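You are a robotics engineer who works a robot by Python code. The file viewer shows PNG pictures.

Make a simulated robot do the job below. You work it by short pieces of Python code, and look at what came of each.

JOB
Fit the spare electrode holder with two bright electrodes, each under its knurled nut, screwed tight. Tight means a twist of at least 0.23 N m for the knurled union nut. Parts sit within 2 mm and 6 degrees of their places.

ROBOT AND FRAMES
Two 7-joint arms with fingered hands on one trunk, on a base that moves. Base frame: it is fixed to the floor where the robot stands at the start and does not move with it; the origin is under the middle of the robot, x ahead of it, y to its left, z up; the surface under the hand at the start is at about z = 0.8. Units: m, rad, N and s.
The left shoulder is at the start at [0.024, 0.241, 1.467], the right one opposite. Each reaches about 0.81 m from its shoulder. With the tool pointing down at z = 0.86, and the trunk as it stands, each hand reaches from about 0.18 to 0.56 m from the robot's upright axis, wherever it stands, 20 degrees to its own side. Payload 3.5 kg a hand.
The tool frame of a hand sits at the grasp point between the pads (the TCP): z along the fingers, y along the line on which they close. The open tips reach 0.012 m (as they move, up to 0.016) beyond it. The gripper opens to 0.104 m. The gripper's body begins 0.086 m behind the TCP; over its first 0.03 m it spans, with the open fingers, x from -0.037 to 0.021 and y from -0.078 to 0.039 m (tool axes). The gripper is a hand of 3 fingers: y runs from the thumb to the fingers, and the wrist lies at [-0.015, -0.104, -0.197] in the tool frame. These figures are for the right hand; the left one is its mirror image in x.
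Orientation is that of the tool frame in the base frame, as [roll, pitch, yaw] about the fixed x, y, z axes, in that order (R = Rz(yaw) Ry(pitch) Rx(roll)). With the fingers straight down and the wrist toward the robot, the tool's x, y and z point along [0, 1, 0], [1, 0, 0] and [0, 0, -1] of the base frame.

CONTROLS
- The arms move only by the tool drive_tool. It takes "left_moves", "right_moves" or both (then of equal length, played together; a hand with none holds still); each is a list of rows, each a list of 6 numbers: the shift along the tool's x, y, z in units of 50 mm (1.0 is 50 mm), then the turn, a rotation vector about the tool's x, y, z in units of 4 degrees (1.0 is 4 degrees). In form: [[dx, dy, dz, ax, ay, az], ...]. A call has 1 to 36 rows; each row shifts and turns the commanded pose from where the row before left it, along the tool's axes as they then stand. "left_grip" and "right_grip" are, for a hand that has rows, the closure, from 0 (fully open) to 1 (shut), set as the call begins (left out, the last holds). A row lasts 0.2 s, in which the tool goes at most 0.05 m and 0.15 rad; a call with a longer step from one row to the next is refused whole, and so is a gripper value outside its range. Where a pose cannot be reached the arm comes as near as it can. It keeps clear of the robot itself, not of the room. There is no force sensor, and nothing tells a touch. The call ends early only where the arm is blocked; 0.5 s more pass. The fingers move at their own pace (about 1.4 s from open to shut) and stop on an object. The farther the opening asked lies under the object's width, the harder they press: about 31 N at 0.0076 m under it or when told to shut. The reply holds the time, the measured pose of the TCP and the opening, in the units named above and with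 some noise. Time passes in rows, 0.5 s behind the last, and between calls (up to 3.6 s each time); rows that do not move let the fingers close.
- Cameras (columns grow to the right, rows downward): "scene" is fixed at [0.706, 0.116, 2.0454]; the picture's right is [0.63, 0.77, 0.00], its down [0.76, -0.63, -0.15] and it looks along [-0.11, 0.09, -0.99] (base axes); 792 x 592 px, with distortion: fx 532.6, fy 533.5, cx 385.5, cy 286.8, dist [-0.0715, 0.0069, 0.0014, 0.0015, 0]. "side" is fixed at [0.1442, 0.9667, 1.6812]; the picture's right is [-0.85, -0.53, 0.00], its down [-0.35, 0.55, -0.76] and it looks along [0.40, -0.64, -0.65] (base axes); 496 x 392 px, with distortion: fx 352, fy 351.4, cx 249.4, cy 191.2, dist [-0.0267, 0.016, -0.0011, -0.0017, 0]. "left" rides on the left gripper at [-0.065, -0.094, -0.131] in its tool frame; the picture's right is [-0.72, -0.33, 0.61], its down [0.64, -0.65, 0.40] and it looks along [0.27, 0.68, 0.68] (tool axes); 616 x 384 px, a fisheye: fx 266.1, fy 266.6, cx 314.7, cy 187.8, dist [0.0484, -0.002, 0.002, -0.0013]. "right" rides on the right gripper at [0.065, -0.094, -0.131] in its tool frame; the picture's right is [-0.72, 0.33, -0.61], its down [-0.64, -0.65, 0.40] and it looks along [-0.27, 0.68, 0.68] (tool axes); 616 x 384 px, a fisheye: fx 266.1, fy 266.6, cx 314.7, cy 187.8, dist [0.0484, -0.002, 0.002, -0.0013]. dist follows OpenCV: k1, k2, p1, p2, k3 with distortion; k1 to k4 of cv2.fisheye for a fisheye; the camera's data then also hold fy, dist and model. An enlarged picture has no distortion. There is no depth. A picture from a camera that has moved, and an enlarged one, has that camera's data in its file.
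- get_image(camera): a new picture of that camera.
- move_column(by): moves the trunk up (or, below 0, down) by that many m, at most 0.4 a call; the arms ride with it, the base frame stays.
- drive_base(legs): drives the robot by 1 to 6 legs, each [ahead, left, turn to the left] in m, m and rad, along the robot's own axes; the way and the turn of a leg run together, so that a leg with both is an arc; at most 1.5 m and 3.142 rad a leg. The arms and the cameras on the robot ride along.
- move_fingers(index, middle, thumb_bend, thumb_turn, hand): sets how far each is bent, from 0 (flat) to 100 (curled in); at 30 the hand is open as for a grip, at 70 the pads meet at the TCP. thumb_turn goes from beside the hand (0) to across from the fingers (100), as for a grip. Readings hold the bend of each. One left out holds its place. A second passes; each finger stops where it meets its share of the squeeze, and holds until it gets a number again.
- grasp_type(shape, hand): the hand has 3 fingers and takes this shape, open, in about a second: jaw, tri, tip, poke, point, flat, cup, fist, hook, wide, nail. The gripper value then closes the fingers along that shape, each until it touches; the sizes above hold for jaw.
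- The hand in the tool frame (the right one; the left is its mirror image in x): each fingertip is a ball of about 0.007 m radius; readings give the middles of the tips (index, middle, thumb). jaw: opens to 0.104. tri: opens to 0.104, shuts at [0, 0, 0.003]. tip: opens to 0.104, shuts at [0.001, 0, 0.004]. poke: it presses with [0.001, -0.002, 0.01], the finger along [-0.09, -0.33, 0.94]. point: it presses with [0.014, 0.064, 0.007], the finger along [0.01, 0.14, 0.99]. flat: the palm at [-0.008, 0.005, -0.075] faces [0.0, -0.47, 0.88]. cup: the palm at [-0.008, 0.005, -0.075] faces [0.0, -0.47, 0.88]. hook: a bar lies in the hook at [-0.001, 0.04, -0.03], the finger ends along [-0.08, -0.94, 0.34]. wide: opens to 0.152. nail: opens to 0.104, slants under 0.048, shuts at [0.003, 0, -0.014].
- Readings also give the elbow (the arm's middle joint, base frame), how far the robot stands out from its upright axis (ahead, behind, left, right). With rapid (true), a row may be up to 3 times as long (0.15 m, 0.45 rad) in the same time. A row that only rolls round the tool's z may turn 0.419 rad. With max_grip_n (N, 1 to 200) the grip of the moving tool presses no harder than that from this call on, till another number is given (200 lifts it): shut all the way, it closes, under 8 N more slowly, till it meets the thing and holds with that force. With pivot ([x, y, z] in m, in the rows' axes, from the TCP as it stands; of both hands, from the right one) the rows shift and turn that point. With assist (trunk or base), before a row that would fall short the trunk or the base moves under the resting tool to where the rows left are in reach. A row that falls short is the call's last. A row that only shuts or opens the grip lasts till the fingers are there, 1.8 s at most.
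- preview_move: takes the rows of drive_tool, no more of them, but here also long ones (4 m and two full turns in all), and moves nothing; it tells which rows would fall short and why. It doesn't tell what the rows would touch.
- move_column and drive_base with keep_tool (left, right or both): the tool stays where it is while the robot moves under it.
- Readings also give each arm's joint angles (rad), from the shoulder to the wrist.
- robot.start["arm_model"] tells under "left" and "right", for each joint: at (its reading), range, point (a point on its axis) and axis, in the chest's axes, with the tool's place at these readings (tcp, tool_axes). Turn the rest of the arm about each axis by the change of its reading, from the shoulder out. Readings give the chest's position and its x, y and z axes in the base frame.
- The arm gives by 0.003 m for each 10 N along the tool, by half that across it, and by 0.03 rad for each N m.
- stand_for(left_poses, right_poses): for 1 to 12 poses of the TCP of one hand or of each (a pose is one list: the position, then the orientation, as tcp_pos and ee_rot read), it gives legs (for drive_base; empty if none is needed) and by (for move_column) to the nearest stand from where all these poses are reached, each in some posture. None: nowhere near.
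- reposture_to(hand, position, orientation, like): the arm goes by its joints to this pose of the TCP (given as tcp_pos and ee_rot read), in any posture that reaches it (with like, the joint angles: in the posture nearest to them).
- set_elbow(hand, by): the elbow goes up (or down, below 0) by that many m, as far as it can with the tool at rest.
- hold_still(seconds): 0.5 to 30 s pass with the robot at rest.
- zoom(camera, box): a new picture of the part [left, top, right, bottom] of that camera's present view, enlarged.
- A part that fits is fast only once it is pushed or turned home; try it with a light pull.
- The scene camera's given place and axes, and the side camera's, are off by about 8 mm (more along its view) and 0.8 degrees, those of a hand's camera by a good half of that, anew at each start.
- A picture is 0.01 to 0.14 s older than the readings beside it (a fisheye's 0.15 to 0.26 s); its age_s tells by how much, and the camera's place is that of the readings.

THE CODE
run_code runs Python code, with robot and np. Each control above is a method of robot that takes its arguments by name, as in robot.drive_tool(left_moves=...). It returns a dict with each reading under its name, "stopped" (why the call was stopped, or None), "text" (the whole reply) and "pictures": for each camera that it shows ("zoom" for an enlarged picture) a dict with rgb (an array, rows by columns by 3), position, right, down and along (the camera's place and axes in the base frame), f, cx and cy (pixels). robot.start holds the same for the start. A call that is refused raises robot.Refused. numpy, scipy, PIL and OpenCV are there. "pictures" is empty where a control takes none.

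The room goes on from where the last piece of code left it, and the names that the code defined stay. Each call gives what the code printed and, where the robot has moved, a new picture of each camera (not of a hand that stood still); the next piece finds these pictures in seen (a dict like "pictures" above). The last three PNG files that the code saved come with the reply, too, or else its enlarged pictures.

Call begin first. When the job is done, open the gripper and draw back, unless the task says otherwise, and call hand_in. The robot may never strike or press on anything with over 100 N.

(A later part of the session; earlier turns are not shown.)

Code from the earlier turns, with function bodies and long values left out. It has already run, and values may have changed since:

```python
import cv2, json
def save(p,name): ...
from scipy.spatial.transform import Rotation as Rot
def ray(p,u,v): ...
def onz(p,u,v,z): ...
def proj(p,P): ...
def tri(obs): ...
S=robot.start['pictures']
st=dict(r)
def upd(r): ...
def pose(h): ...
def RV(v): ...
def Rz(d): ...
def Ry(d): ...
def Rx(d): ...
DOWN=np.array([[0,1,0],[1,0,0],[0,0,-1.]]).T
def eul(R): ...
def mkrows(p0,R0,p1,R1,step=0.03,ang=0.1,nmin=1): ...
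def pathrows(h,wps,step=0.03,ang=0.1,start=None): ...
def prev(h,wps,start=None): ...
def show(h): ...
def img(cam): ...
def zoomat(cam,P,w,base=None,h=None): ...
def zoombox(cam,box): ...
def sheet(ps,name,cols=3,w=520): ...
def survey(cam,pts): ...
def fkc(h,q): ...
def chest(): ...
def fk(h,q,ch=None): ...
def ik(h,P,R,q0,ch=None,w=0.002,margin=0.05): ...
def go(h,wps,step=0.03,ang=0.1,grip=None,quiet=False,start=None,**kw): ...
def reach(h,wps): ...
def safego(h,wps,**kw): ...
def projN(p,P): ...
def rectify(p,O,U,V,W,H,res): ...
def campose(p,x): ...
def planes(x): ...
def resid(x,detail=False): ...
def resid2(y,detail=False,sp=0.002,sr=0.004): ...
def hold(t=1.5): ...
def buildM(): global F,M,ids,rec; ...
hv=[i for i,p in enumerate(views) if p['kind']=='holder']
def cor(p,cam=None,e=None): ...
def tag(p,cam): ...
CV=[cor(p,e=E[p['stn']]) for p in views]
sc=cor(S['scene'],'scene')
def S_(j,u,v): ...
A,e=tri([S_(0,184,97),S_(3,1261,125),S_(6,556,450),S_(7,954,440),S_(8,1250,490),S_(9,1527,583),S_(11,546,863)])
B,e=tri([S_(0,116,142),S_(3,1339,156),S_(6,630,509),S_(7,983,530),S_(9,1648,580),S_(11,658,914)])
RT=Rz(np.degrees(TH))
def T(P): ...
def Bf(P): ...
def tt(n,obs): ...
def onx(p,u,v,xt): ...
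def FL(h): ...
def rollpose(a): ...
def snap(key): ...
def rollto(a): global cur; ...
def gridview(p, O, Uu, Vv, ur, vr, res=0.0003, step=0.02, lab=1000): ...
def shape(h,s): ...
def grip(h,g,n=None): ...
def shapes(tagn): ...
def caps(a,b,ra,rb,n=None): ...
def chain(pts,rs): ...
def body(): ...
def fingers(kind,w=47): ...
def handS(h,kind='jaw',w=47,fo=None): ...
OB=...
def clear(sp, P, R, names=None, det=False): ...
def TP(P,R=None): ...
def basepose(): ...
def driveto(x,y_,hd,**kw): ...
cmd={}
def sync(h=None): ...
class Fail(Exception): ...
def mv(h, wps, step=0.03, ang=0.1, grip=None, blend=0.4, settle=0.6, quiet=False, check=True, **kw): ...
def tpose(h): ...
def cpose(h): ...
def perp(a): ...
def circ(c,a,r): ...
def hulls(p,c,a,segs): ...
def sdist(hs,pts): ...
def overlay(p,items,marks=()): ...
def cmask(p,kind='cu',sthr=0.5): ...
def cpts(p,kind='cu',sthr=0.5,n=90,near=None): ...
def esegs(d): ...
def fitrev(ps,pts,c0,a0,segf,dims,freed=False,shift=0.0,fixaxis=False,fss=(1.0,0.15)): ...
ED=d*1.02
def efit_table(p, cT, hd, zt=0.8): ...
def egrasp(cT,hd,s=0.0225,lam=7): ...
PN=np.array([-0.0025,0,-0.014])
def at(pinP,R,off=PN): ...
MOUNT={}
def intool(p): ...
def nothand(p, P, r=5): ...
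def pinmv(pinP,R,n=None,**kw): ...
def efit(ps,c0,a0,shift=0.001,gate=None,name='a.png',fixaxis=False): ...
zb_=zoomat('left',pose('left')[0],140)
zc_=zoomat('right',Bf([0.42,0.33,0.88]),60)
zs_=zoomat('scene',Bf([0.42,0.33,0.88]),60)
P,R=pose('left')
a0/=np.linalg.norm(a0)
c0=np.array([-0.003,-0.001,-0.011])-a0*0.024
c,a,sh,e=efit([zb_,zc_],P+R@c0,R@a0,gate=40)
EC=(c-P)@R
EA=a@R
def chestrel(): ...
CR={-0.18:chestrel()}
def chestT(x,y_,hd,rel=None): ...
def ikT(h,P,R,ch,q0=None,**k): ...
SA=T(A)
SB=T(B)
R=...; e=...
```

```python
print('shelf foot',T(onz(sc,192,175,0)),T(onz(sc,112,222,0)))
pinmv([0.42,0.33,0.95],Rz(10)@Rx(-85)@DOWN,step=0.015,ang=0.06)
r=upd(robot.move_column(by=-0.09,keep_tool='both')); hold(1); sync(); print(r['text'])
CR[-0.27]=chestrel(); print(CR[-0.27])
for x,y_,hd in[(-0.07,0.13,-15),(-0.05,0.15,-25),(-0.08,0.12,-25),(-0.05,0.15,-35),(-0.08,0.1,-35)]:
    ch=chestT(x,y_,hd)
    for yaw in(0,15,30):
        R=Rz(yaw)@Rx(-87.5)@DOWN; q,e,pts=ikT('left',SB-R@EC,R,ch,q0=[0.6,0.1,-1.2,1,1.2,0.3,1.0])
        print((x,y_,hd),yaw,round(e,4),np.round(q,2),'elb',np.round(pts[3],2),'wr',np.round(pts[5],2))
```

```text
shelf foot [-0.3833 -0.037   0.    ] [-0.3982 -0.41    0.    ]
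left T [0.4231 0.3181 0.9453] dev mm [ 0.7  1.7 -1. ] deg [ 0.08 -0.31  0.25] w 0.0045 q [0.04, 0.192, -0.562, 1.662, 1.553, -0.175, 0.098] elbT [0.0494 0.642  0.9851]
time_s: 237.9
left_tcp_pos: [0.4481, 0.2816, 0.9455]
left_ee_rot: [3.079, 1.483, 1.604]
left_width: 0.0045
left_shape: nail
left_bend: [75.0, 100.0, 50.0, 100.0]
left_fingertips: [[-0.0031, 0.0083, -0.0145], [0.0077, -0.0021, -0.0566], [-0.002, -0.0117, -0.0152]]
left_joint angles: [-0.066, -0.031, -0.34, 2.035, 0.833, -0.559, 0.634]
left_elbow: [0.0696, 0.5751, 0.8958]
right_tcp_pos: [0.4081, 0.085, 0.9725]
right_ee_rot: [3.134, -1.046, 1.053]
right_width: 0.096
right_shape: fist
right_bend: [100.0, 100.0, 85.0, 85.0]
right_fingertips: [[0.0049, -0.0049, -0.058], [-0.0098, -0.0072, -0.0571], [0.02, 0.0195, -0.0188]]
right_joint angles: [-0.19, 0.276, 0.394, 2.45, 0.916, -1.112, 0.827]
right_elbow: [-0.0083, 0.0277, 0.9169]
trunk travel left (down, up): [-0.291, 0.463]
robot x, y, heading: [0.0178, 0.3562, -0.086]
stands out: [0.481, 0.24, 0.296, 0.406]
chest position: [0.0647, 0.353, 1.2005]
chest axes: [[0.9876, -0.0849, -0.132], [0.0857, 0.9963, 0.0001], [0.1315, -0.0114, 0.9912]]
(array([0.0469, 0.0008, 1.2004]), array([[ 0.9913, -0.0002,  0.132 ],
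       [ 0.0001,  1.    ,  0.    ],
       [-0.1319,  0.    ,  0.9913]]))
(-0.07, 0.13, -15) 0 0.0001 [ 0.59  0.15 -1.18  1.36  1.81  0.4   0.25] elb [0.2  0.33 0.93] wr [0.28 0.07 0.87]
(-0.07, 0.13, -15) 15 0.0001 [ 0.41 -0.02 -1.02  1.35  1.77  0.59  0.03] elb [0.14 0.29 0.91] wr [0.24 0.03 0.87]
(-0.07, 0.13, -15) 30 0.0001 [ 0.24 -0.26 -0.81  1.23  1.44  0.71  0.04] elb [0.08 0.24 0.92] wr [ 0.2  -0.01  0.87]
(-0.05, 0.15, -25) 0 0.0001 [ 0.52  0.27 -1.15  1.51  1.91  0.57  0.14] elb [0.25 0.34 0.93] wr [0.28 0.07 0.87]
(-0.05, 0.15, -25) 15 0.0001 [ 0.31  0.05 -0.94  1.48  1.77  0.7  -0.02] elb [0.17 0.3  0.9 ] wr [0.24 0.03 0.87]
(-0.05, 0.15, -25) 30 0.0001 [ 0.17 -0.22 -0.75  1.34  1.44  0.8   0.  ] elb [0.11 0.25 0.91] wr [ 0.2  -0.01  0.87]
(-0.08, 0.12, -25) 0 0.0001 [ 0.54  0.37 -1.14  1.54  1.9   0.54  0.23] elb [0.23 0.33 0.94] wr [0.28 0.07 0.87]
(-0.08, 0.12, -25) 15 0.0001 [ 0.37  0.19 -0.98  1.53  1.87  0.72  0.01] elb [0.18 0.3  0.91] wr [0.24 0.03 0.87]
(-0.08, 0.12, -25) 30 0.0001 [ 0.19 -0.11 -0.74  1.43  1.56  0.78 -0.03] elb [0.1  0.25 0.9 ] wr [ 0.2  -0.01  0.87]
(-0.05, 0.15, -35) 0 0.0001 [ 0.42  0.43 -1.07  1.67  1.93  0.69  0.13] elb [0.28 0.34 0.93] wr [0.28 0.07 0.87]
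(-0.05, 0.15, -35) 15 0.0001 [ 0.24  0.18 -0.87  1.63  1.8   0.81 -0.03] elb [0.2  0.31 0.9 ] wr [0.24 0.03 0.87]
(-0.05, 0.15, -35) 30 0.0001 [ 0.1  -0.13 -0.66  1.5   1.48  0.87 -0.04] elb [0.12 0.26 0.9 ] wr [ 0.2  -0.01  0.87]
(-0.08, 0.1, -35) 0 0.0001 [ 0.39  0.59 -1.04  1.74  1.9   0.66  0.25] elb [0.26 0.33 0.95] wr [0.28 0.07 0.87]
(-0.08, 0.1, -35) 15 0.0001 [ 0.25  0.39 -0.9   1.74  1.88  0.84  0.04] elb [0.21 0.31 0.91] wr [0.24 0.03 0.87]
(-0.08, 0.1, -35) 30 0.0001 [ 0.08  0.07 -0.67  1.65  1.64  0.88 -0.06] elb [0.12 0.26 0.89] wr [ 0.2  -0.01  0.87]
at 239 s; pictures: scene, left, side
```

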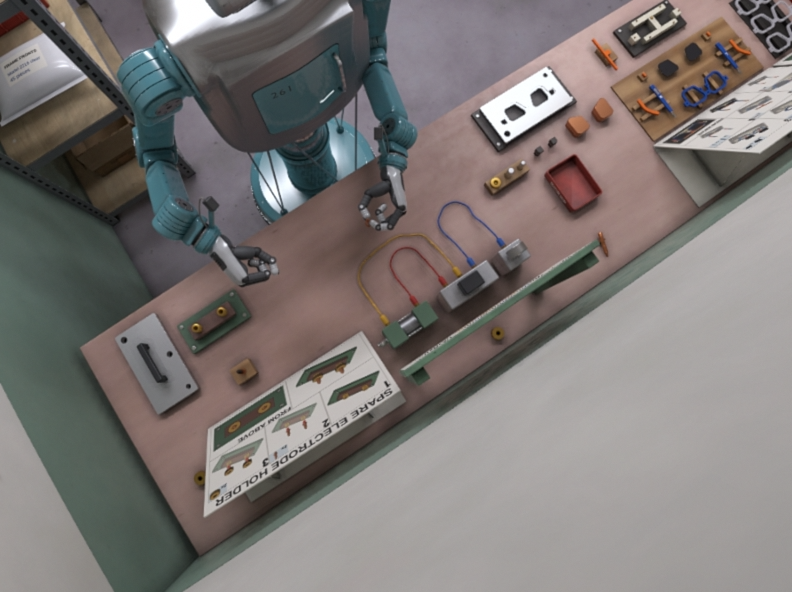

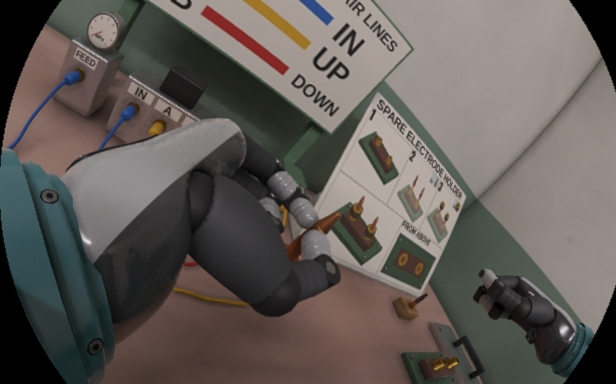

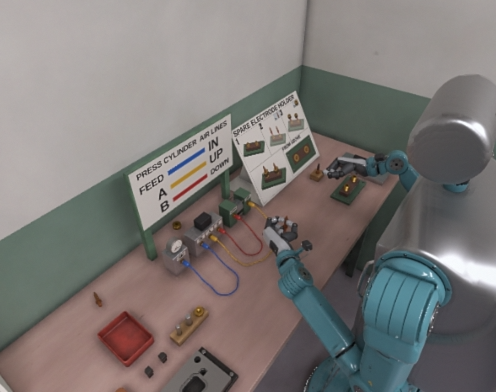

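```python
driveto(-0.06,0.14,-18); sync()
for h in('left','right'): print(h,tpose(h)[0],tpose(h)[1][:,2],T(st[h+'_elbow']))
print(st['left_width'])
zb_=zoomat('left',pose('left')[0],140)
```

```text
base [ -0.062    0.1465 -17.6816] [] [0.481, 0.24, 0.296, 0.406]
left [ 0.3443 -0.0237  0.9469] [-0.1228 -0.9886 -0.0876] [0.0401 0.3442 0.8972]
right [ 0.2623 -0.2075  0.9713] [ 0.588  0.635 -0.501] [-0.1581 -0.1761  0.9156]
0.0045
at 243 s; pictures: scene, right, left, side, 512_zoom.png
```

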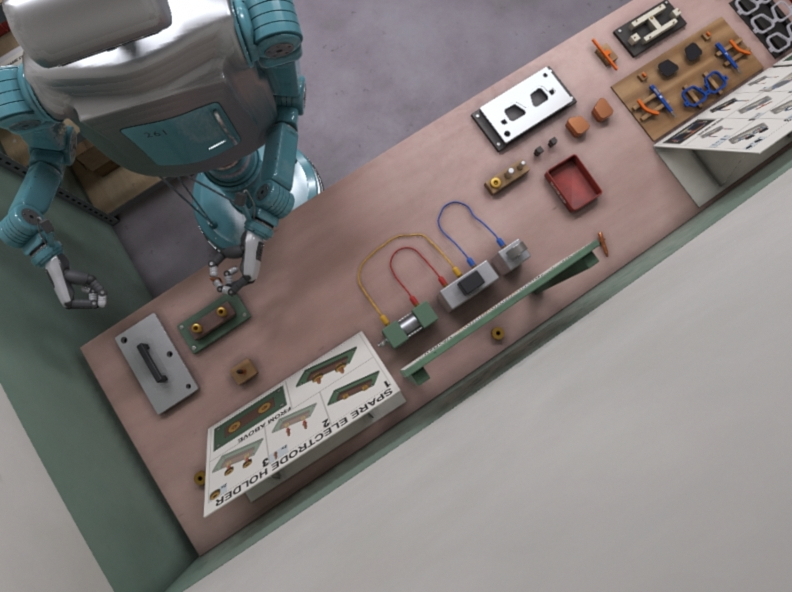

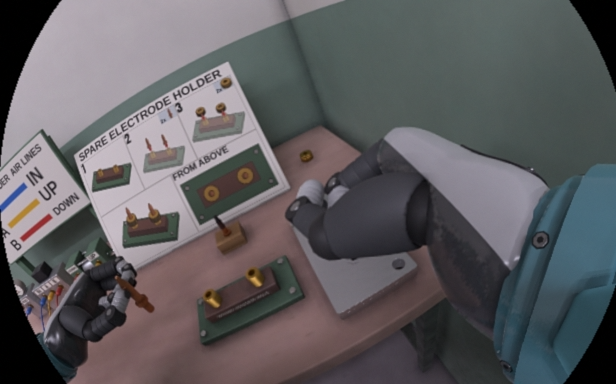

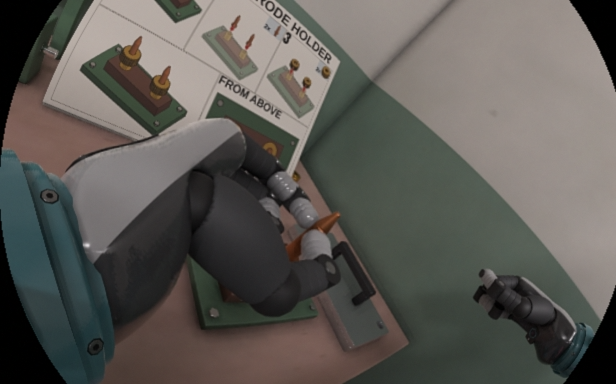

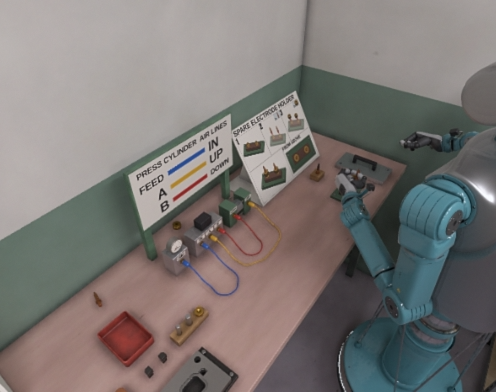

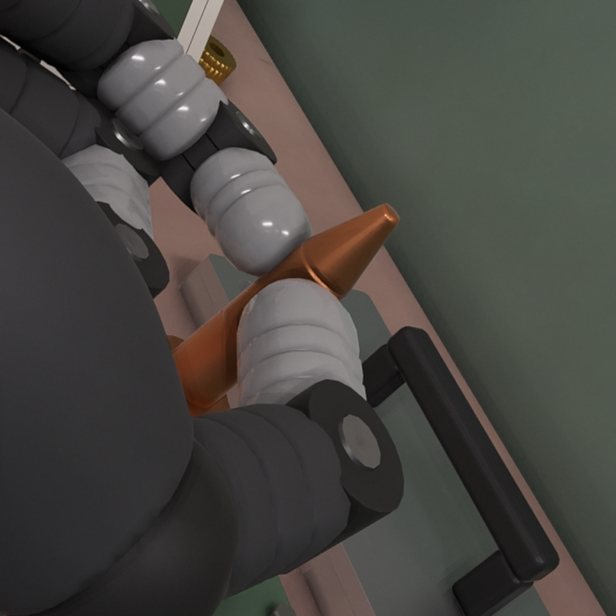

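```python
def alignR(R0,ea,target=np.array([0,0,1.])):
    v=R0@ea; ax=np.cross(v,target); s_=np.linalg.norm(ax)
    return RV(ax/max(s_,1e-9)*np.arctan2(s_,v@target))@R0
RI=alignR(Rz(12)@Rx(-88)@DOWN,EA)
mv('left',[(SB+[0,0,0.07]-RI@EC,RI),(SB+[0,0,0.037]-RI@EC,RI)],step=0.015,ang=0.06)
def armS(h,pts):
    # spheres along upper arm and forearm
    o=[list(pts[1]+(pts[3]-pts[1])*s_)+[0.062] for s_ in np.linspace(0,1,7)]+[list(pts[3]+(pts[5]-pts[3])*s_)+[0.06-0.012*s_] for s_ in np.linspace(0,1,8)]
    return np.array(o)
def chT(): c,C=chest(); return T(c),RT.T@C
def worldS(sp,P,R): return np.c_[sp[:,:3]@R.T+P,sp[:,3]]
def ssd(a,b): return (np.linalg.norm(a[:,None,:3]-b[None,:,:3],axis=2)-a[:,None,3]-b[None,:,3]).min()
OB.update({'table':[0.253,0.813,-0.4,2.5,0.75,0.8],'holder':[0.345,0.42,-0.165,-0.012,0.8,0.812],'holder2':[0.365,0.40,-0.14,-0.04,0.8,0.851],
 'plate':[0.29,0.53,-0.31,-0.19,0.8,0.82],'handle':[0.34,0.47,-0.27,-0.23,0.8,0.86],'burnt':[0.49,0.54,-0.115,-0.06,0.8,0.87]})
def fistS(h):
    o=chain([(-12,-25,-90),(-15,-19,-50),(-20,0,-25),(-20,20,-19)],[14,11,9,8])+chain([(-13,29,-80),(-10,26,-28),(-6,-3,-35),(-5,-5,-58)],[9,9,8,7.5])+chain([(10,32,-78),(10,26,-28),(10,-3,-35),(10,-7,-57)],[9,9,8,7.5])
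    return handS(h,fo=o)
def camfor(h,P,R):
    o,C=MOUNT[h]; q=dict(S[h]); q['position']=P+R@o; q['right'],q['down'],q['along']=(R@C).T; return q
def findview(h,camP,tgt,avoid=None,top=3):
    o,C=MOUNT[h]; sp=fistS(h); out=[]; sg=1 if h=='right' else -1; ch=chT()
    for yaw in range(-120,121,10):
        for roll in range(0,101,15):
            for pit in(-30,-15,0,15):
                R=Rz(yaw)@Rx(sg*roll)@Ry(pit)@DOWN; P=np.array(camP)-R@o
                u,v=proj(camfor(h,P,R),tgt); uu=u if h=='right' else 629-u
                if not(130<uu<255 and 70<v<310): continue
                cl=clear(sp,P,R)
                if avoid is not None: cl=min(cl,ssd(worldS(sp,P,R),avoid))
                if cl<0.025: continue
                q,e,pts=ikT(h,P,R,ch,margin=0.12)
                if e>0.001: continue
                ar=armS(h,pts); cl=min(cl,clear(ar,np.zeros(3),np.eye(3)))
                if avoid is not None: cl=min(cl,ssd(ar[7:],avoid))
                out.append((min(cl,0.06)-0.01*np.linalg.norm(q-st[h+'_joint angles']),cl,(yaw,roll,pit),P,R,q,(u,v)))
    out.sort(key=lambda a:-a[0])
    for a in out[:top]: print(round(a[1],3),a[2],a[3],np.round(a[5],2),np.round(a[6]))
    return out
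def selfS(h,sp):
    P,R=tpose(h); _,_,pts,_=fk(h,st[h+'_joint angles'],chT()); return np.vstack([worldS(sp,P,R),armS(h,pts)])
av=selfS('left',handS('left','jaw',10))
v1=findview('right',[0.2,-0.15,0.95],SB,av); print()
v2=findview('right',[0.3,-0.265,0.98],SB,av)
```

```text
left T [ 0.3854 -0.1313  0.9089] dev mm [-2.   0.1 -2.2] deg [ 0.17  0.1  -0.01] w 0.0035 q [0.328, -0.024, -0.901, 1.525, -1.166, -0.515, 2.848] elbT [0.1409 0.2999 0.906 ]
0.043 (0, 0, -30) [ 0.3497 -0.2159  0.8808] [ 0.03  0.49 -0.13  2.14  0.4  -0.75  0.1 ] [190. 167.]
0.037 (-10, 0, -30) [ 0.336  -0.2409  0.8808] [-0.04  0.4  -0.06  2.2   0.2  -0.8   0.22] [155. 142.]
0.029 (0, 15, -30) [ 0.3497 -0.1957  0.8661] [ 0.    0.46 -0.1   2.07  0.62 -0.67  0.12] [214. 193.]
at 247 s; pictures: scene, left, side
```

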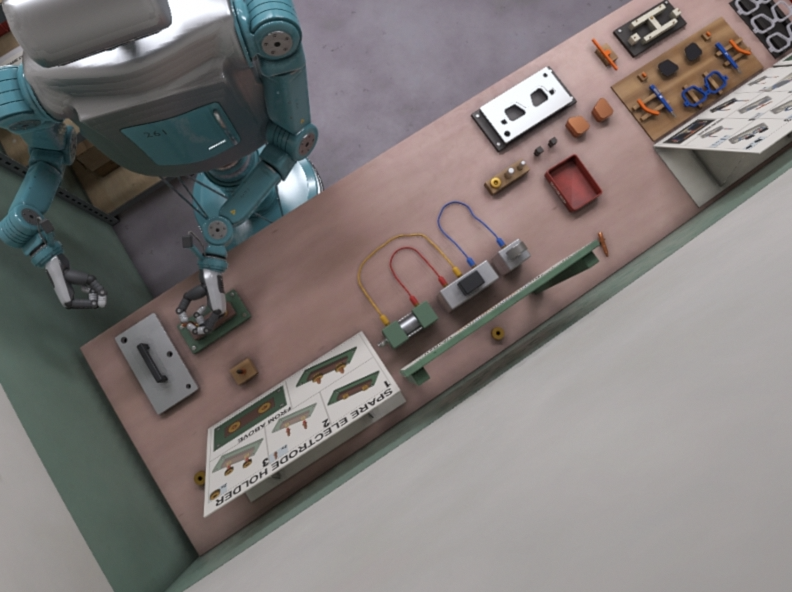

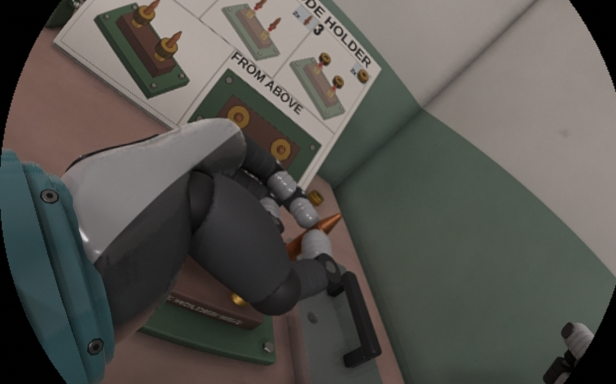

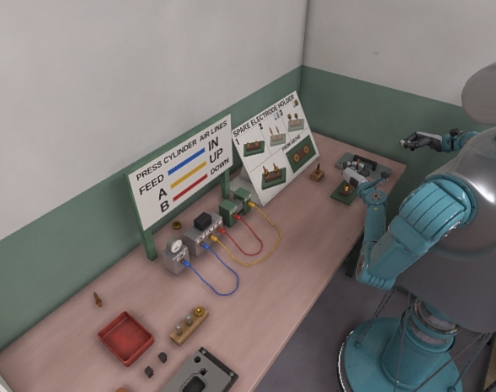

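```python
VV={}
for az,dist,z_ in[(-10,0.24,0.93),(0,0.23,0.92),(40,0.2,0.97),(50,0.19,1.0),(60,0.17,1.03),(45,0.24,0.93),(70,0.15,1.06)]:
    cp_=SB-Rz(az)@np.array([dist,0,0]); cp_[2]=z_; print(az,cp_); VV[az]=findview('right',cp_,SB,av,top=2)
```

```text
-10 [ 0.1459 -0.081   0.93  ]
0.06 (-10, 0, -30) [ 0.2819 -0.1719  0.8608] [-0.3   0.23 -0.13  2.35 -0.03 -0.73  0.2 ] [249. 153.]
0.061 (-20, 0, -30) [ 0.264  -0.1941  0.8608] [-0.36  0.1  -0.08  2.39 -0.2  -0.74  0.25] [215. 124.]
0 [ 0.1522 -0.1227  0.92  ]
0.048 (-20, 0, -30) [ 0.2704 -0.2358  0.8508] [-0.31  0.19  0.01  2.31 -0.05 -0.7   0.25] [182.  90.]
0.044 (-10, 0, -30) [ 0.2882 -0.2135  0.8508] [-0.26  0.33 -0.04  2.27  0.12 -0.68  0.19] [219. 118.]
40 [ 0.229  -0.2512  0.97  ]
50 [ 0.2601 -0.2682  1.    ]
60 [ 0.2972 -0.2699  1.03  ]
0.029 (60, 0, 0) [ 0.4018 -0.2205  0.8952] [ 0.86  0.36 -0.25  1.33  1.08 -1.69 -1.04] [255. 146.]
45 [ 0.2125 -0.2924  0.93  ]
70 [ 0.3309 -0.2636  1.06  ]
0.05 (90, 0, -15) [ 0.3968 -0.1369  0.9544] [ 1.04  0.26 -0.34  1.13  1.43 -1.89 -1.33] [225. 270.]
0.045 (80, 0, -15) [ 0.4178 -0.1503  0.9544] [ 1.01  0.19 -0.15  1.14  1.23 -1.88 -1.27] [207. 249.]
at 247 s; pictures: none, as the robot has not moved
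```

```python
w0=zoomat('right',Bf(SB+[0,0,0.025]),80)
VA=VV[-10][0][3:5]
mv('right',[(VA[0]+[-0.02,-0.02,0.06],VA[1]),VA],step=0.02)
w1=zoomat('right',Bf(SB+[0,0,0.028]),110)
w2=zoomat('side',Bf(SB+[0,0,0.02]),44)
```

```text
Traceback (most recent call last):
  File "code49", line 4, in <module>
    mv('right',[(VA[0]+[-0.02,-0.02,0.06],VA[1]),VA],step=0.02)
    ~~^^^^^^^^^^^^^^^^^^^^^^^^^^^^^^^^^^^^^^^^^^^^^^^^^^^^^^^^^
  File "code30", line 18, in mv
    if not t.startswith('every row'): raise Fail(t.split('\n')[0])
                                      ^^^^^^^^^^^^^^^^^^^^^^^^^^^^
Fail: right hand would fall short: row 6 (row 6: joint 4 at its end (1 is at the shoulder); short by 0.004 m and 0.105 rad; another posture of the arm reaches the last pose; with assist the robot looks for a place from which the rows are in reach)
at 247 s; pictures: scene, side, 519_zoom.png
```

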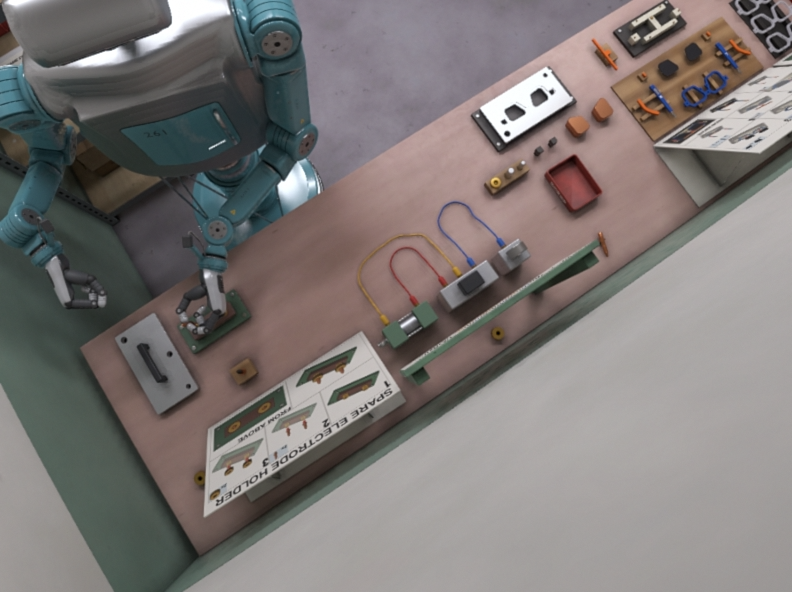

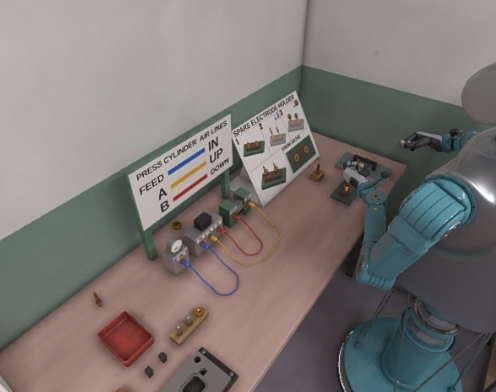

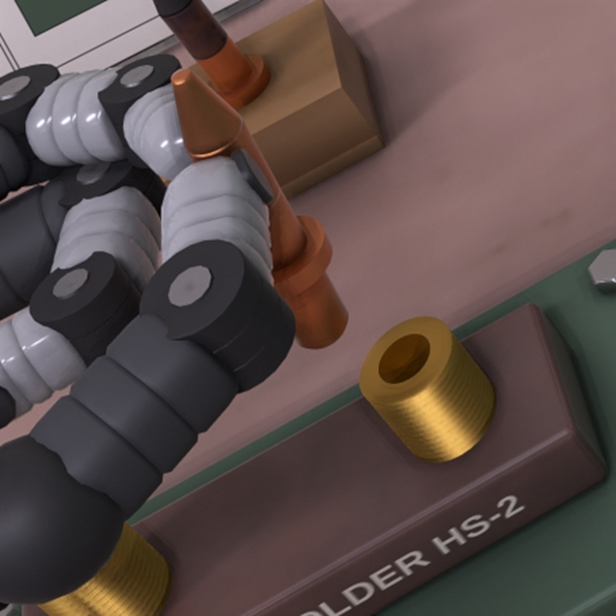

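```python
VA=(np.array([0.28,-0.21,0.865]),Rz(-15)@Ry(-30)@DOWN)
def pathclear(h,sp,wps,avoid=None,n=8):
    p,R=cpose(h); out=[]
    for q,Q in wps:
        rv=Rot.from_matrix(R.T@Q).as_rotvec()
        for s_ in np.linspace(0,1,n+1)[1:]:
            P=p+(np.array(q)-p)*s_; Rr=R@RV(rv*s_); c_=clear(sp,P,Rr)
            if avoid is not None: c_=min(c_,ssd(worldS(sp,P,Rr),avoid))
            out.append(round(c_*1000))
        p,R=np.array(q),Q
    return out
print(pathclear('right',fistS('right'),[VA],av))
mv('right',[VA],step=0.02)
w1=zoomat('right',Bf(SB+[0,0,0.028]),110)
w2=zoomat('side',Bf(SB+[0,0,0.02]),44)
```

```text
[88, 98, 106, 98, 88, 78, 68, 60]
right T [ 0.2809 -0.2085  0.8645] dev mm [ 0.9  1.5 -0.5] deg [ 0.2   0.07 -0.09] w 0.096 q [-0.278, 0.237, -0.059, 2.353, -0.031, -0.766, 0.244] elbT [-0.1749 -0.1439  0.9169]
at 251 s; pictures: scene, right, side, 526_zoom.png, 528_zoom.png
```

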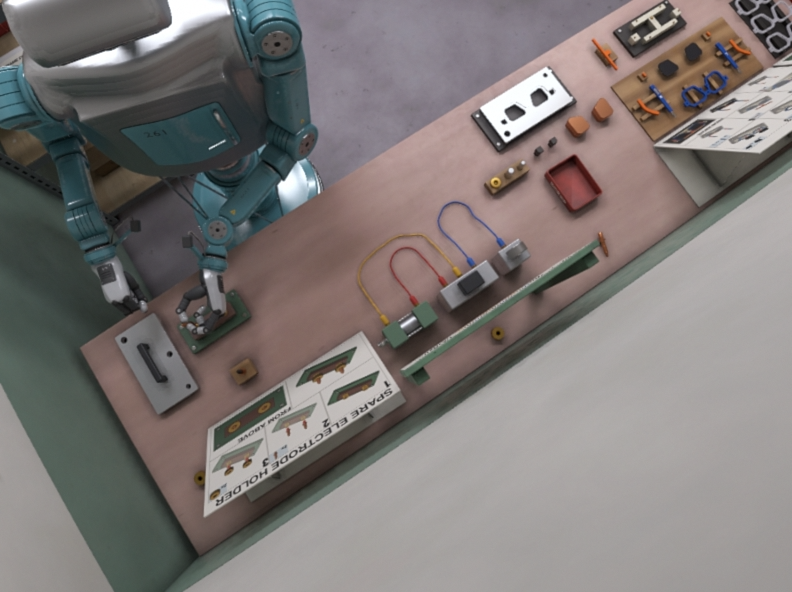

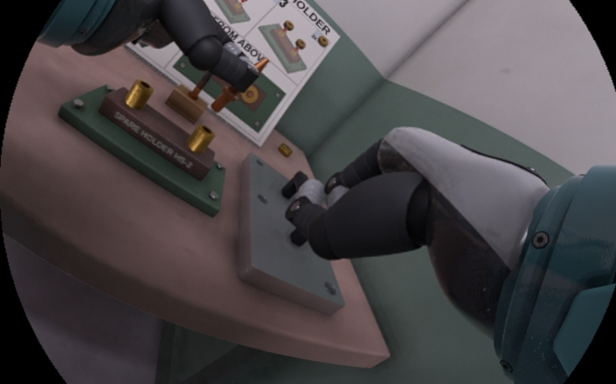

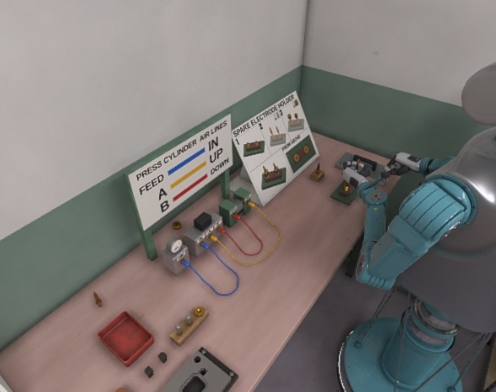

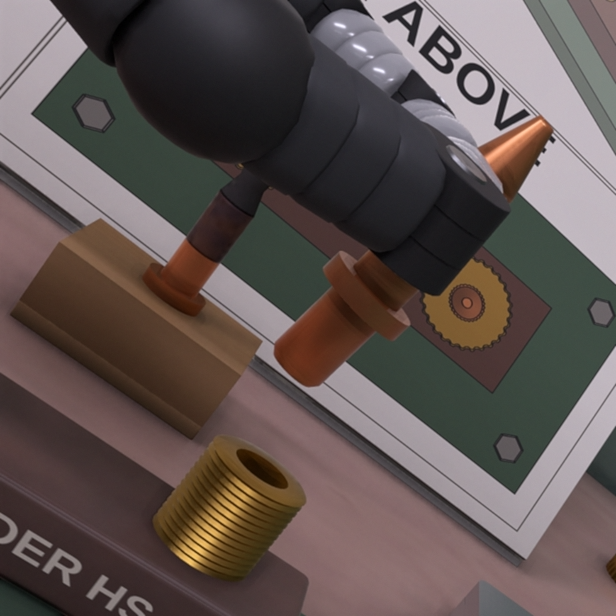

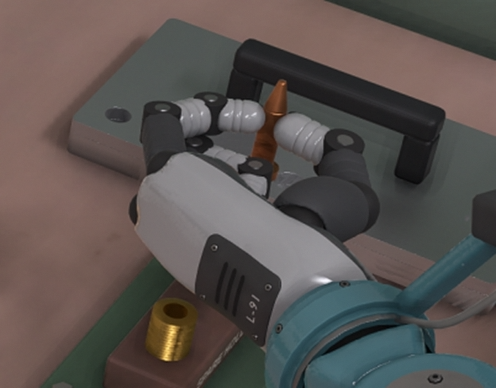

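```python
UP=np.array([0,0,1.])
def ssegs(d): return [[(-d[1],d[0]),(0,d[0])]]
SD=np.array([0.0097,0.02])
def spts(p,c,gate=25,n=70,sthr=0.45):
    return cpts(p,'br',sthr,n=n,near=(c,UP,ssegs(SD),gate))
hp=[CV[hv[j]] for j in(0,3,6,7,9,11,12)]+[w0,w1]
pts=[spts(p,Bf(SB),12 if i<7 else 25) for i,p in enumerate(hp)]
cB,_,d,sh,e=fitrev(hp,pts,Bf(SB),UP,ssegs,SD,True,0.0008,True); print(T(cB),d,e); print(sh*1000)
ims=[]
for p,P,s_ in zip(hp,pts,sh):
    im=overlay(p,[(cB+s_,UP,ssegs(d))],P); u,v=proj(p,cB-0.01*UP).astype(int); k=int(0.025*p['f']/np.linalg.norm(cB-p['position'])); ims.append(im[max(0,v-k):v+k,max(0,u-k):u+k])
SD=d
hp2=[CV[hv[j]] for j in(0,3,6,7,8,9,11,12)]
pts=[spts(p,Bf(SA),12) for p in hp2]
cA,_,_,sh2,e=fitrev(hp2,pts,Bf(SA),UP,ssegs,SD,False,0.0008,True); print(T(cA),e); print(sh2*1000)
sheet(ims,'a.png',cols=5,w=300)
```

```text
[ 0.3828 -0.1238  0.8491] [0.0097 0.0187] 0.13188292179230537
[[-1.1594  0.6601  0.3896]
 [ 0.1661  0.2493  0.1534]
 [ 0.2725  0.2141  0.1855]
 [ 0.1086  0.1779  0.0612]
 [-0.1956 -0.0406  0.0806]
 [ 0.3395 -0.1974  0.0388]
 [ 0.0872  0.2405  0.0119]
 [ 0.5756 -0.3269  0.0998]
 [-0.1945 -0.9771 -1.0209]]
[ 0.3824 -0.0556  0.8503] 0.12106492246160405
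[[-0.5739  0.2472  0.3187]
 [ 0.1479 -0.0204 -0.1288]
 [ 0.3418 -0.0046 -0.0789]
 [ 0.1461  0.109  -0.1029]
 [-0.3017 -0.1915  0.3051]
 [-0.0375 -0.0436 -0.0216]
 [ 0.2264 -0.0996 -0.2405]
 [ 0.051   0.0034 -0.0512]]
at 251 s; pictures: a.png
```

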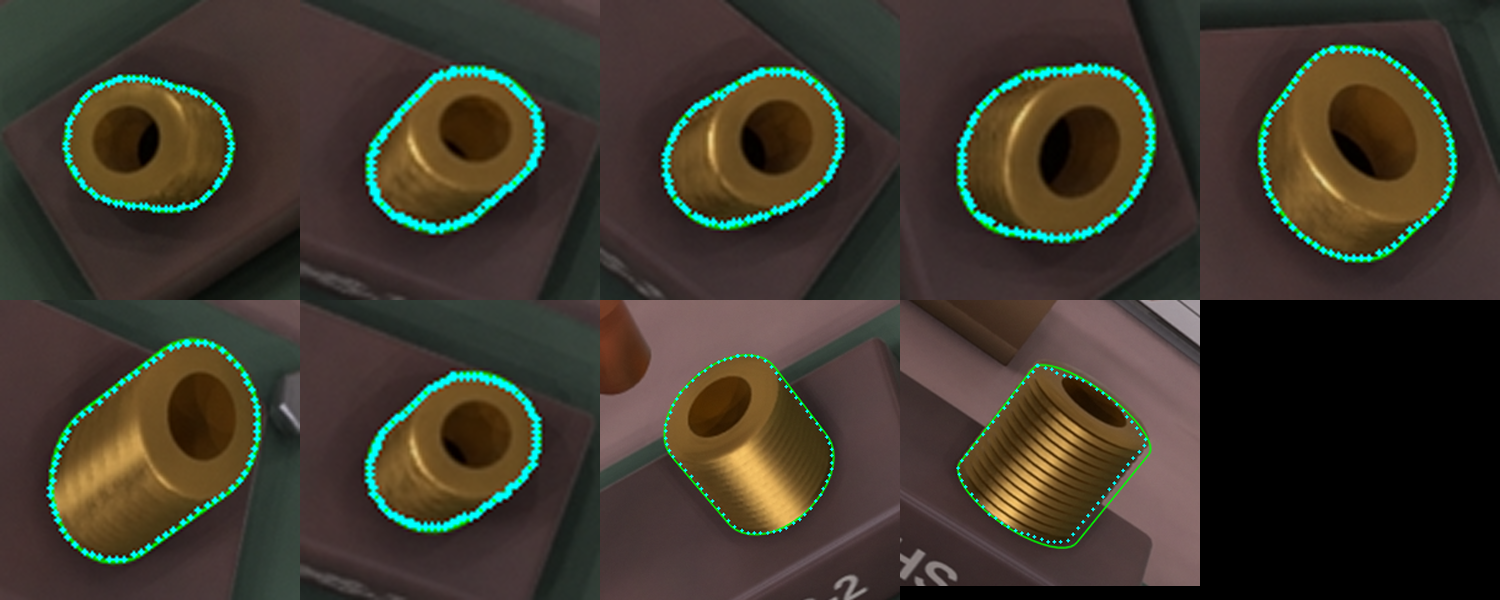

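```python
SA=np.array([0.3824,-0.0556,0.85]); SB=np.array([0.3826,-0.1233,0.85])
def holefit(p,cT,r=0.005,rad=0.004):
    # find the pixel shift that puts a circle on the bore edge
    g=cv2.GaussianBlur(p['rgb'].astype(np.float32)[...,:2].sum(2),(0,0),0.8); g=np.log(g+10)
    c=Bf(cT); k=p['f']/np.linalg.norm(c-p['position'])
    i_,_=projN(p,circ(c,UP,r*0.9)); o_,_=projN(p,circ(c,UP,r*1.1))
    from scipy.ndimage import map_coordinates as mc
    def sco(d): 
        df=mc(g,(o_+d)[:,::-1].T,order=1,mode='nearest')-mc(g,(i_+d)[:,::-1].T,order=1,mode='nearest'); return np.minimum(df,0.35).mean()
    n=int(rad*k); best=max(((sco(np.array([u,v])),u,v) for u in range(-n,n+1) for v in range(-n,n+1)))
    best=max(((sco(np.array([best[1]+u,best[2]+v])),best[1]+u,best[2]+v) for u in np.arange(-1,1.1,.25) for v in np.arange(-1,1.1,.25)))
    return np.array(best[1:]),best[0]
def anchor(p,cT,uv):
    q=dict(p); o,d=ray(p,*uv); c=Bf(cT); t=(c-o)@d; q['position']=o+(c-(o+d*t)); return q
def anch(p,cT,**k):
    d,s_=holefit(p,cT,**k); q=anchor(p,cT,proj(p,Bf(cT))+d); print('  anchor shift mm',np.round(T(q['position']-p['position'])*1000,2),round(s_,2)); 
    q['rgb0']=p['rgb']; q['ref']=cT; return q
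def efit2(ps,c0T,a0T,gate=30,name='a.png',fixaxis=False,sthr=0.5,crop=0.045):
    c0,a0=Bf(c0T),Bf(a0T); pts=[]
    for p in ps:
        k=p['f']/np.linalg.norm(c0-p['position'])
        P=cpts(p,sthr=sthr,n=300,near=(c0,a0,esegs(ED),gate*k/7000)); P=nothand(p,P,3); pts.append(P[::max(1,len(P)//70)])
    c,a,_,sh,e=fitrev(ps,pts,c0,a0,esegs,ED,fixaxis=fixaxis)
    ims=[]
    for p,P in zip(ps,pts):
        it=[(c,a,esegs(ED))]+([(Bf(p['ref']),UP,[[(0,0.005),(1e-5,0.005)]])] if 'ref' in p else [])
        ims.append(overlay(p,it,P))
    sheet(ims,name,cols=min(3,len(ps)),w=616)
    return T(c),T(a),e
W0,W1,W2=anch(w0,SB),anch(w1,SB),anch(w2,SA)
P,R=tpose('left')
cE,aE,e=efit2([W0,W1,W2],P+R@EC,R@EA)
print('collar',(cE-SB)*1000,'butt',(cE-aE*ED[0]-SB)*1000,'tilt deg',np.degrees(aE[:2]),e,'in tool',(cE-P)@R,aE@R)
```

```text
anchor shift mm [-0.64  0.96 -0.33] 0.35
  anchor shift mm [0.24 1.11 0.39] 0.35
  anchor shift mm [ 0.86  0.33 -0.08] 0.33
collar [-1.5553  5.0968 34.4761] butt [-1.8272  7.3752 17.9026] tilt deg [ 0.9313 -7.8022] 0.5271561803012068 in tool [ 0.025  -0.0011 -0.0126] [-0.9953 -0.0285  0.0921]
at 251 s; pictures: a.png
```

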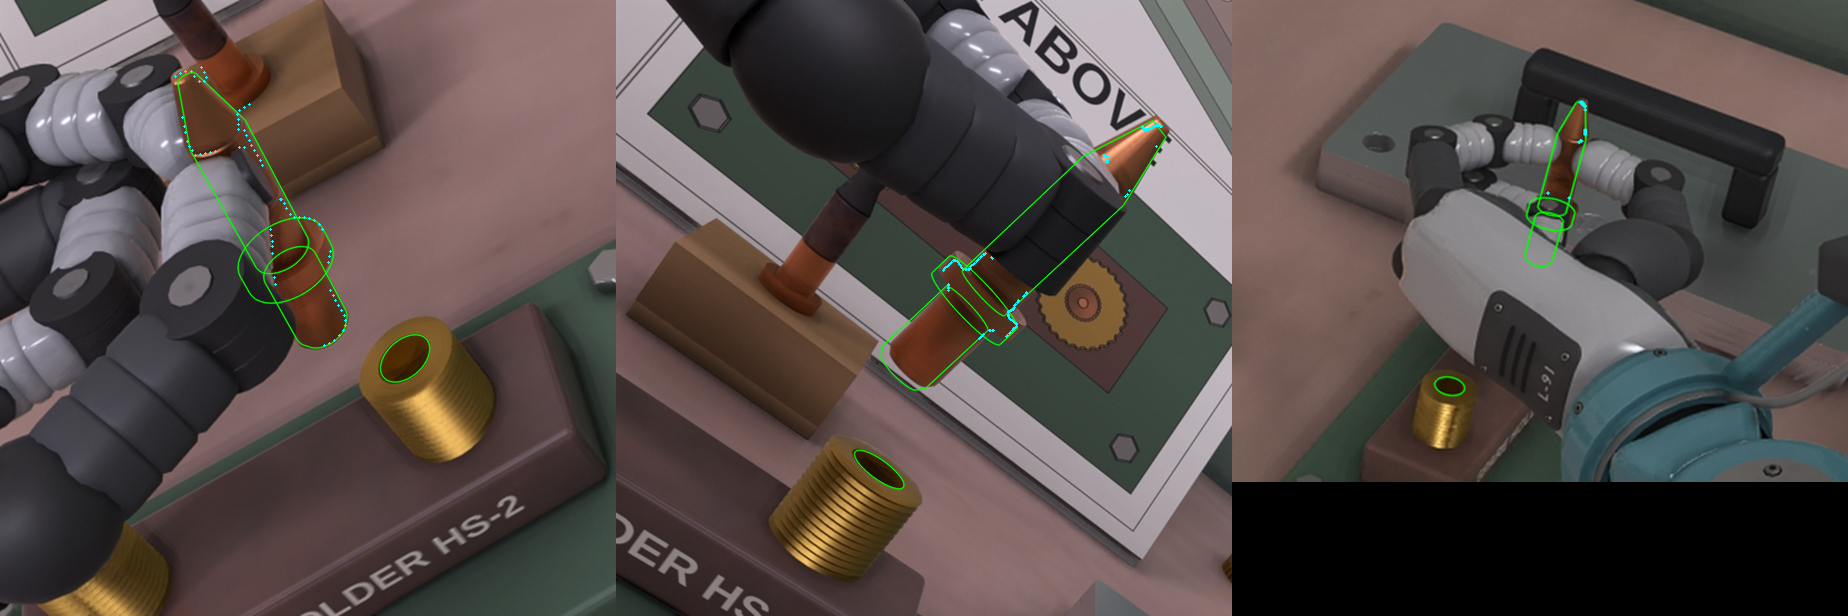

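```python
from scipy.ndimage import map_coordinates as mc
def cuness(p,kind='cu'):
    a=cv2.GaussianBlur(p['rgb'],(0,0),0.7).astype(np.float32); r,g,b=a[...,0],a[...,1],a[...,2]
    return ((r-b)/(r+8)) if kind=='cu' else ((g-b)/(g+8))
def edgepts(p,c,a,segs,rng_,kind='cu',n=120,thr=0.1,inmin=0.42):
    hs=hulls(p,c,a,segs); m=cuness(p,kind); out=[]
    per=sum(cv2.arcLength(h_,True) for h_ in hs); stp=per/n/1.3
    for i,h_ in enumerate(hs):
        V_=h_[:,0].astype(float); cen=V_.mean(0); V2=np.vstack([V_,V_[:1]]); L=np.r_[0,np.cumsum(np.linalg.norm(np.diff(V2,axis=0),axis=1))]
        for s_ in np.arange(0,L[-1],stp):
            j=min(np.searchsorted(L,s_,'right')-1,len(V_)-1); t=(V2[j+1]-V2[j]); t/=np.linalg.norm(t)+1e-9; X=V2[j]+t*(s_-L[j]); nn=np.array([t[1],-t[0]])
            if nn@(X-cen)<0: nn=-nn
            if any(cv2.pointPolygonTest(g,(float(X[0]),float(X[1])),True)>-1.5 for k_,g in enumerate(hs) if k_!=i): continue
            ts=np.arange(-rng_-2,rng_+2.01,0.5); v=mc(m,(X+ts[:,None]*nn)[:,::-1].T,order=1,mode='nearest')
            df=v[:-6]-v[6:]; df[v[:-6]<inmin]=0; k_=np.argmax(df)
            if df[k_]>thr and 0<k_<len(df)-1:
                den=df[k_-1]-2*df[k_]+df[k_+1]; off=0.5*(df[k_-1]-df[k_+1])/den if den<-1e-6 and min(df[k_-1],df[k_+1])>0 else 0
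                out.append(X+(ts[k_+3]+0.5*off-0.5)*nn)
    return np.array(out).reshape(-1,2)
def efit2(ps,c0T,a0T,name='a.png',fixaxis=False,rngs=(3.0,1.2,0.6),segf=esegs,dims=None,kind='cu',freed=False,inmin=0.42):
    c,a=Bf(c0T),Bf(a0T); dims=ED if dims is None else dims
    for rg in rngs:
        pts=[edgepts(p,c,a,segf(dims),max(2,rg*1e-3*p['f']/np.linalg.norm(c-p['position'])),kind,n=90,inmin=inmin) for p in ps]
        use=[i for i,P in enumerate(pts) if len(P)>3]
        c,a,dims,sh,e=fitrev([ps[i] for i in use],[pts[i] for i in use],c,a,segf,dims,freed=freed,fixaxis=fixaxis,fss=(rg/4,))
    ims=[]
    for p,P in zip(ps,pts):
        it=[(c,a,segf(dims))]+([(Bf(p['ref']),UP,[[(0,0.005),(1e-5,0.005)]])] if 'ref' in p else [])
        ims.append(overlay(p,it,P))
    if name: sheet(ims,name,cols=min(3,len(ps)),w=616)
    if freed: print('dims',dims*1000)
    return T(c),T(a),e
cE,aE,e=efit2([W0,W1,W2],cE,aE)
print('collar',(cE-SB)*1000,'butt',(cE-aE*ED[0]-SB)*1000,'tilt deg',np.degrees(aE[:2]),e,'in tool',(cE-P)@R,aE@R)
```

```text
collar [-2.272   4.6172 35.9969] butt [-2.5739  6.5836 19.384 ] tilt deg [ 1.0341 -6.7336] 0.14499744616305177 in tool [ 0.0235 -0.002  -0.0123] [-0.997  -0.0229  0.0741]
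at 251 s; pictures: a.png
```

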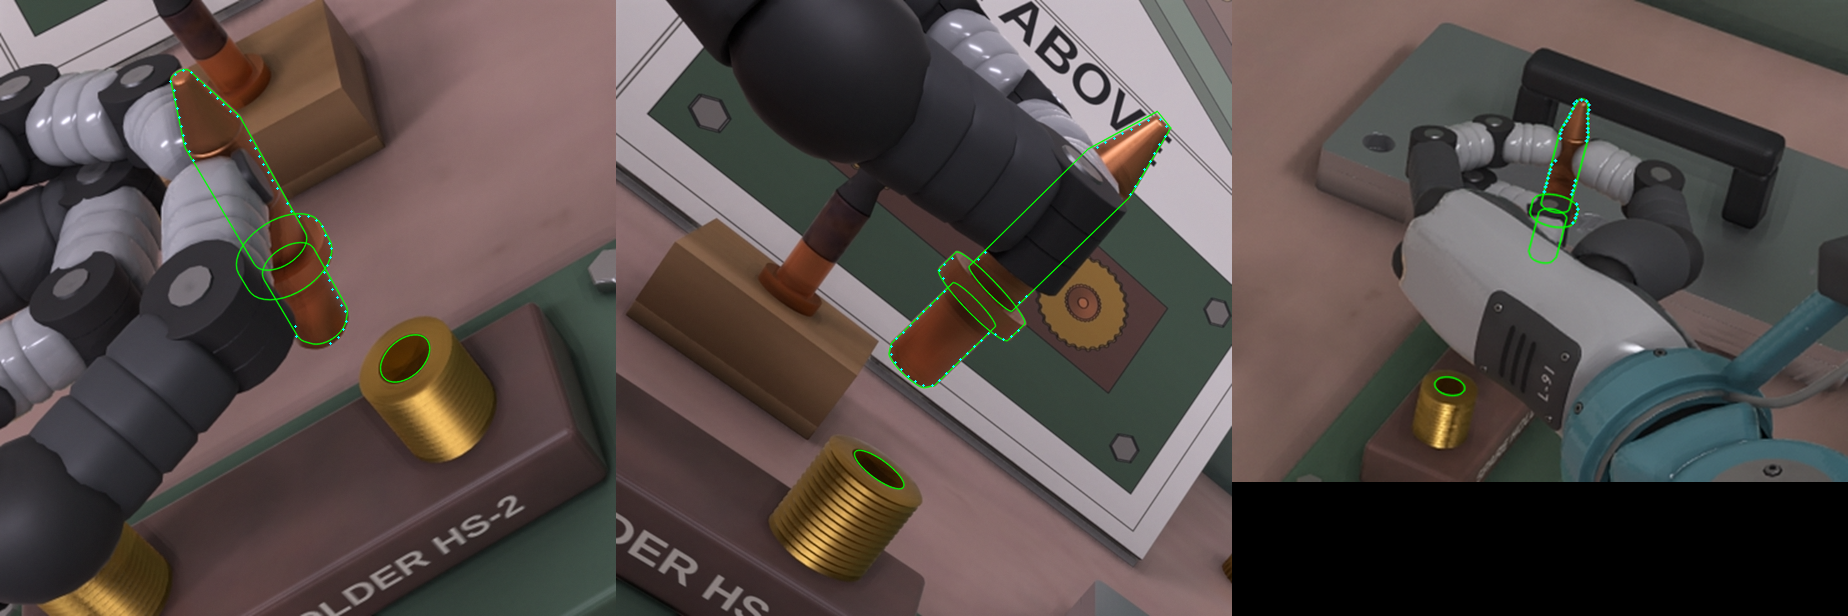

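```python
EC=(cE-P)@R; EA=aE@R
OB['holder2']=[0.366,0.399,-0.141,-0.038,0.8,0.832]; OB['holder'][5]=0.817
OB['sockA']=[0.3735,0.3915,-0.0646,-0.0466,0.8,0.85]; OB['sockB']=[0.3736,0.3916,-0.1323,-0.1143,0.8,0.85]
def nailS(h,w=8):
    s_=(w-42)/2
    o=chain([(-10,-30,-90),(-6,-43-s_*0.35,-53),(-2,-50-s_,-21),(-2,-28-s_,-15)],[14,11,9,7.5])
    o+=chain([(-13,29,-80),(-8,55+s_*0.7,-42),(-4,44+s_,-18),(-3,28+s_,-14)],[9,9,8,7.5])
    o+=chain([(10,32,-78),(10,27,-28),(9,1,-33),(8,-3,-55)],[9,9,8,7.5])
    return handS(h,fo=o)
for yaw in(12,20,28,35,42):
    Rr=alignR(Rz(yaw)@Rx(-90)@DOWN,EA)
    for dz in(0.008,0):
        Pp=SB+[0,0,dz]-Rr@EC
        print(yaw,dz,clear(nailS('left'),Pp,Rr,det=True))
    t=robot.preview_move(left_moves=pathrows('left',[TP(SB+[0,0,0.035]-Rr@EC,Rr),TP(Pp,Rr)],0.02,0.1,cmd['left']))['text']; print('   ',t.split('\n')[0])
    q,e,pts=ikT('left',Pp,Rr,chT()); print('   ',e,q,pts[3],pts[5])
```

```text
12 0.008 {'table': 5.8, 'holder': 20.6, 'holder2': 9.5, 'sockA': -7.2, 'sockB': 15.8}
12 0 {'table': -2.1, 'holder': 12.8, 'holder2': 1.8, 'sockA': -12.4, 'sockB': 9.7}
    left hand would fall short: row 2, 3, 4 (row 2: joint 7 at its end (1 is at the shoulder); short by 0.001 m and 0.052 rad; another posture of the arm reaches the last pose; with assist the robot looks for a place from which the rows are in reach)
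    0.021932980042287182 [ 0.1219 -0.2722 -0.5234  1.4156 -1.5682 -0.1146  2.952 ] [0.0689 0.2567 0.9117] [0.2471 0.0438 0.877 ]
20 0.008 {'table': 12.5, 'holder': 22.8, 'holder2': 10.7, 'sockA': -6.1, 'sockB': 16.3}
20 0 {'table': 5.6, 'holder': 15.1, 'holder2': 2.7, 'sockA': -12.5, 'sockB': 10.0}
    left hand would fall short: row 2, 3, 4 (row 2: joint 7 at its end (1 is at the shoulder); short by 0.002 m and 0.087 rad; the last pose is in reach with the trunk moved by -0.05 m; with assist the robot looks for a place from which the rows are in reach)
    0.028057496995861884 [ 0.1239 -0.277  -0.6128  1.4159 -1.5692 -0.3373  2.952 ] [0.0671 0.2536 0.9128] [0.2271 0.0257 0.8851]
28 0.008 {'table': 21.0, 'holder': 24.4, 'holder2': 11.9, 'sockA': -5.2, 'sockB': 15.9}
28 0 {'table': 13.9, 'holder': 16.5, 'holder2': 3.9, 'sockA': -9.8, 'sockB': 9.4}
    left hand would fall short: row 2, 3, 4, 5, 6 (row 2: the arm would meet the robot's body; short by 0.001 m and 0.052 rad; another posture of the arm reaches the last pose; with assist the robot looks for a place from which the rows are in reach)
    0.034474387160470236 [ 0.1438 -0.2917 -0.6966  1.392  -1.5699 -0.5575  2.952 ] [0.0692 0.2466 0.9153] [0.2098 0.0056 0.8929]
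35 0.008 {'table': 25.1, 'holder': 25.5, 'holder2': 12.8, 'sockA': 0.7, 'sockB': 15.5}
35 0 {'table': 17.1, 'holder': 17.5, 'holder2': 4.9, 'sockA': -1.1, 'sockB': 8.7}
    left hand would fall short: row 3, 4, 5, 6, 7 (row 3: joint 7 at its end (1 is at the shoulder); short by 0.001 m and 0.087 rad; another posture of the arm reaches the last pose; with assist the robot looks for a place from which the rows are in reach)
    0.04037668539277647 [ 0.1715 -0.3147 -0.7599  1.3532 -1.5703 -0.7412  2.952 ] [0.0731 0.2372 0.919 ] [ 0.1971 -0.0129  0.8995]
42 0.008 {'table': 25.4, 'holder': 26.3, 'holder2': 15.3, 'sockA': 8.0, 'sockB': 15.1}
42 0 {'table': 17.4, 'holder': 18.4, 'holder2': 8.4, 'sockA': 0.1, 'sockB': 8.2}
    left hand would fall short: row 3, 4, 5, 6, 7, 8 (row 3: joint 7 at its end (1 is at the shoulder); short by 0.001 m and 0.087 rad; the last pose is in reach with the trunk moved by -0.05 m; with assist the robot looks for a place from which the rows are in reach)
    0.04667244308234112 [ 0.2048 -0.3468 -0.8107  1.3006 -1.5705 -0.9116  2.952 ] [0.0777 0.2254 0.9242] [ 0.1869 -0.0316  0.9057]
at 251 s; pictures: scene, side
```

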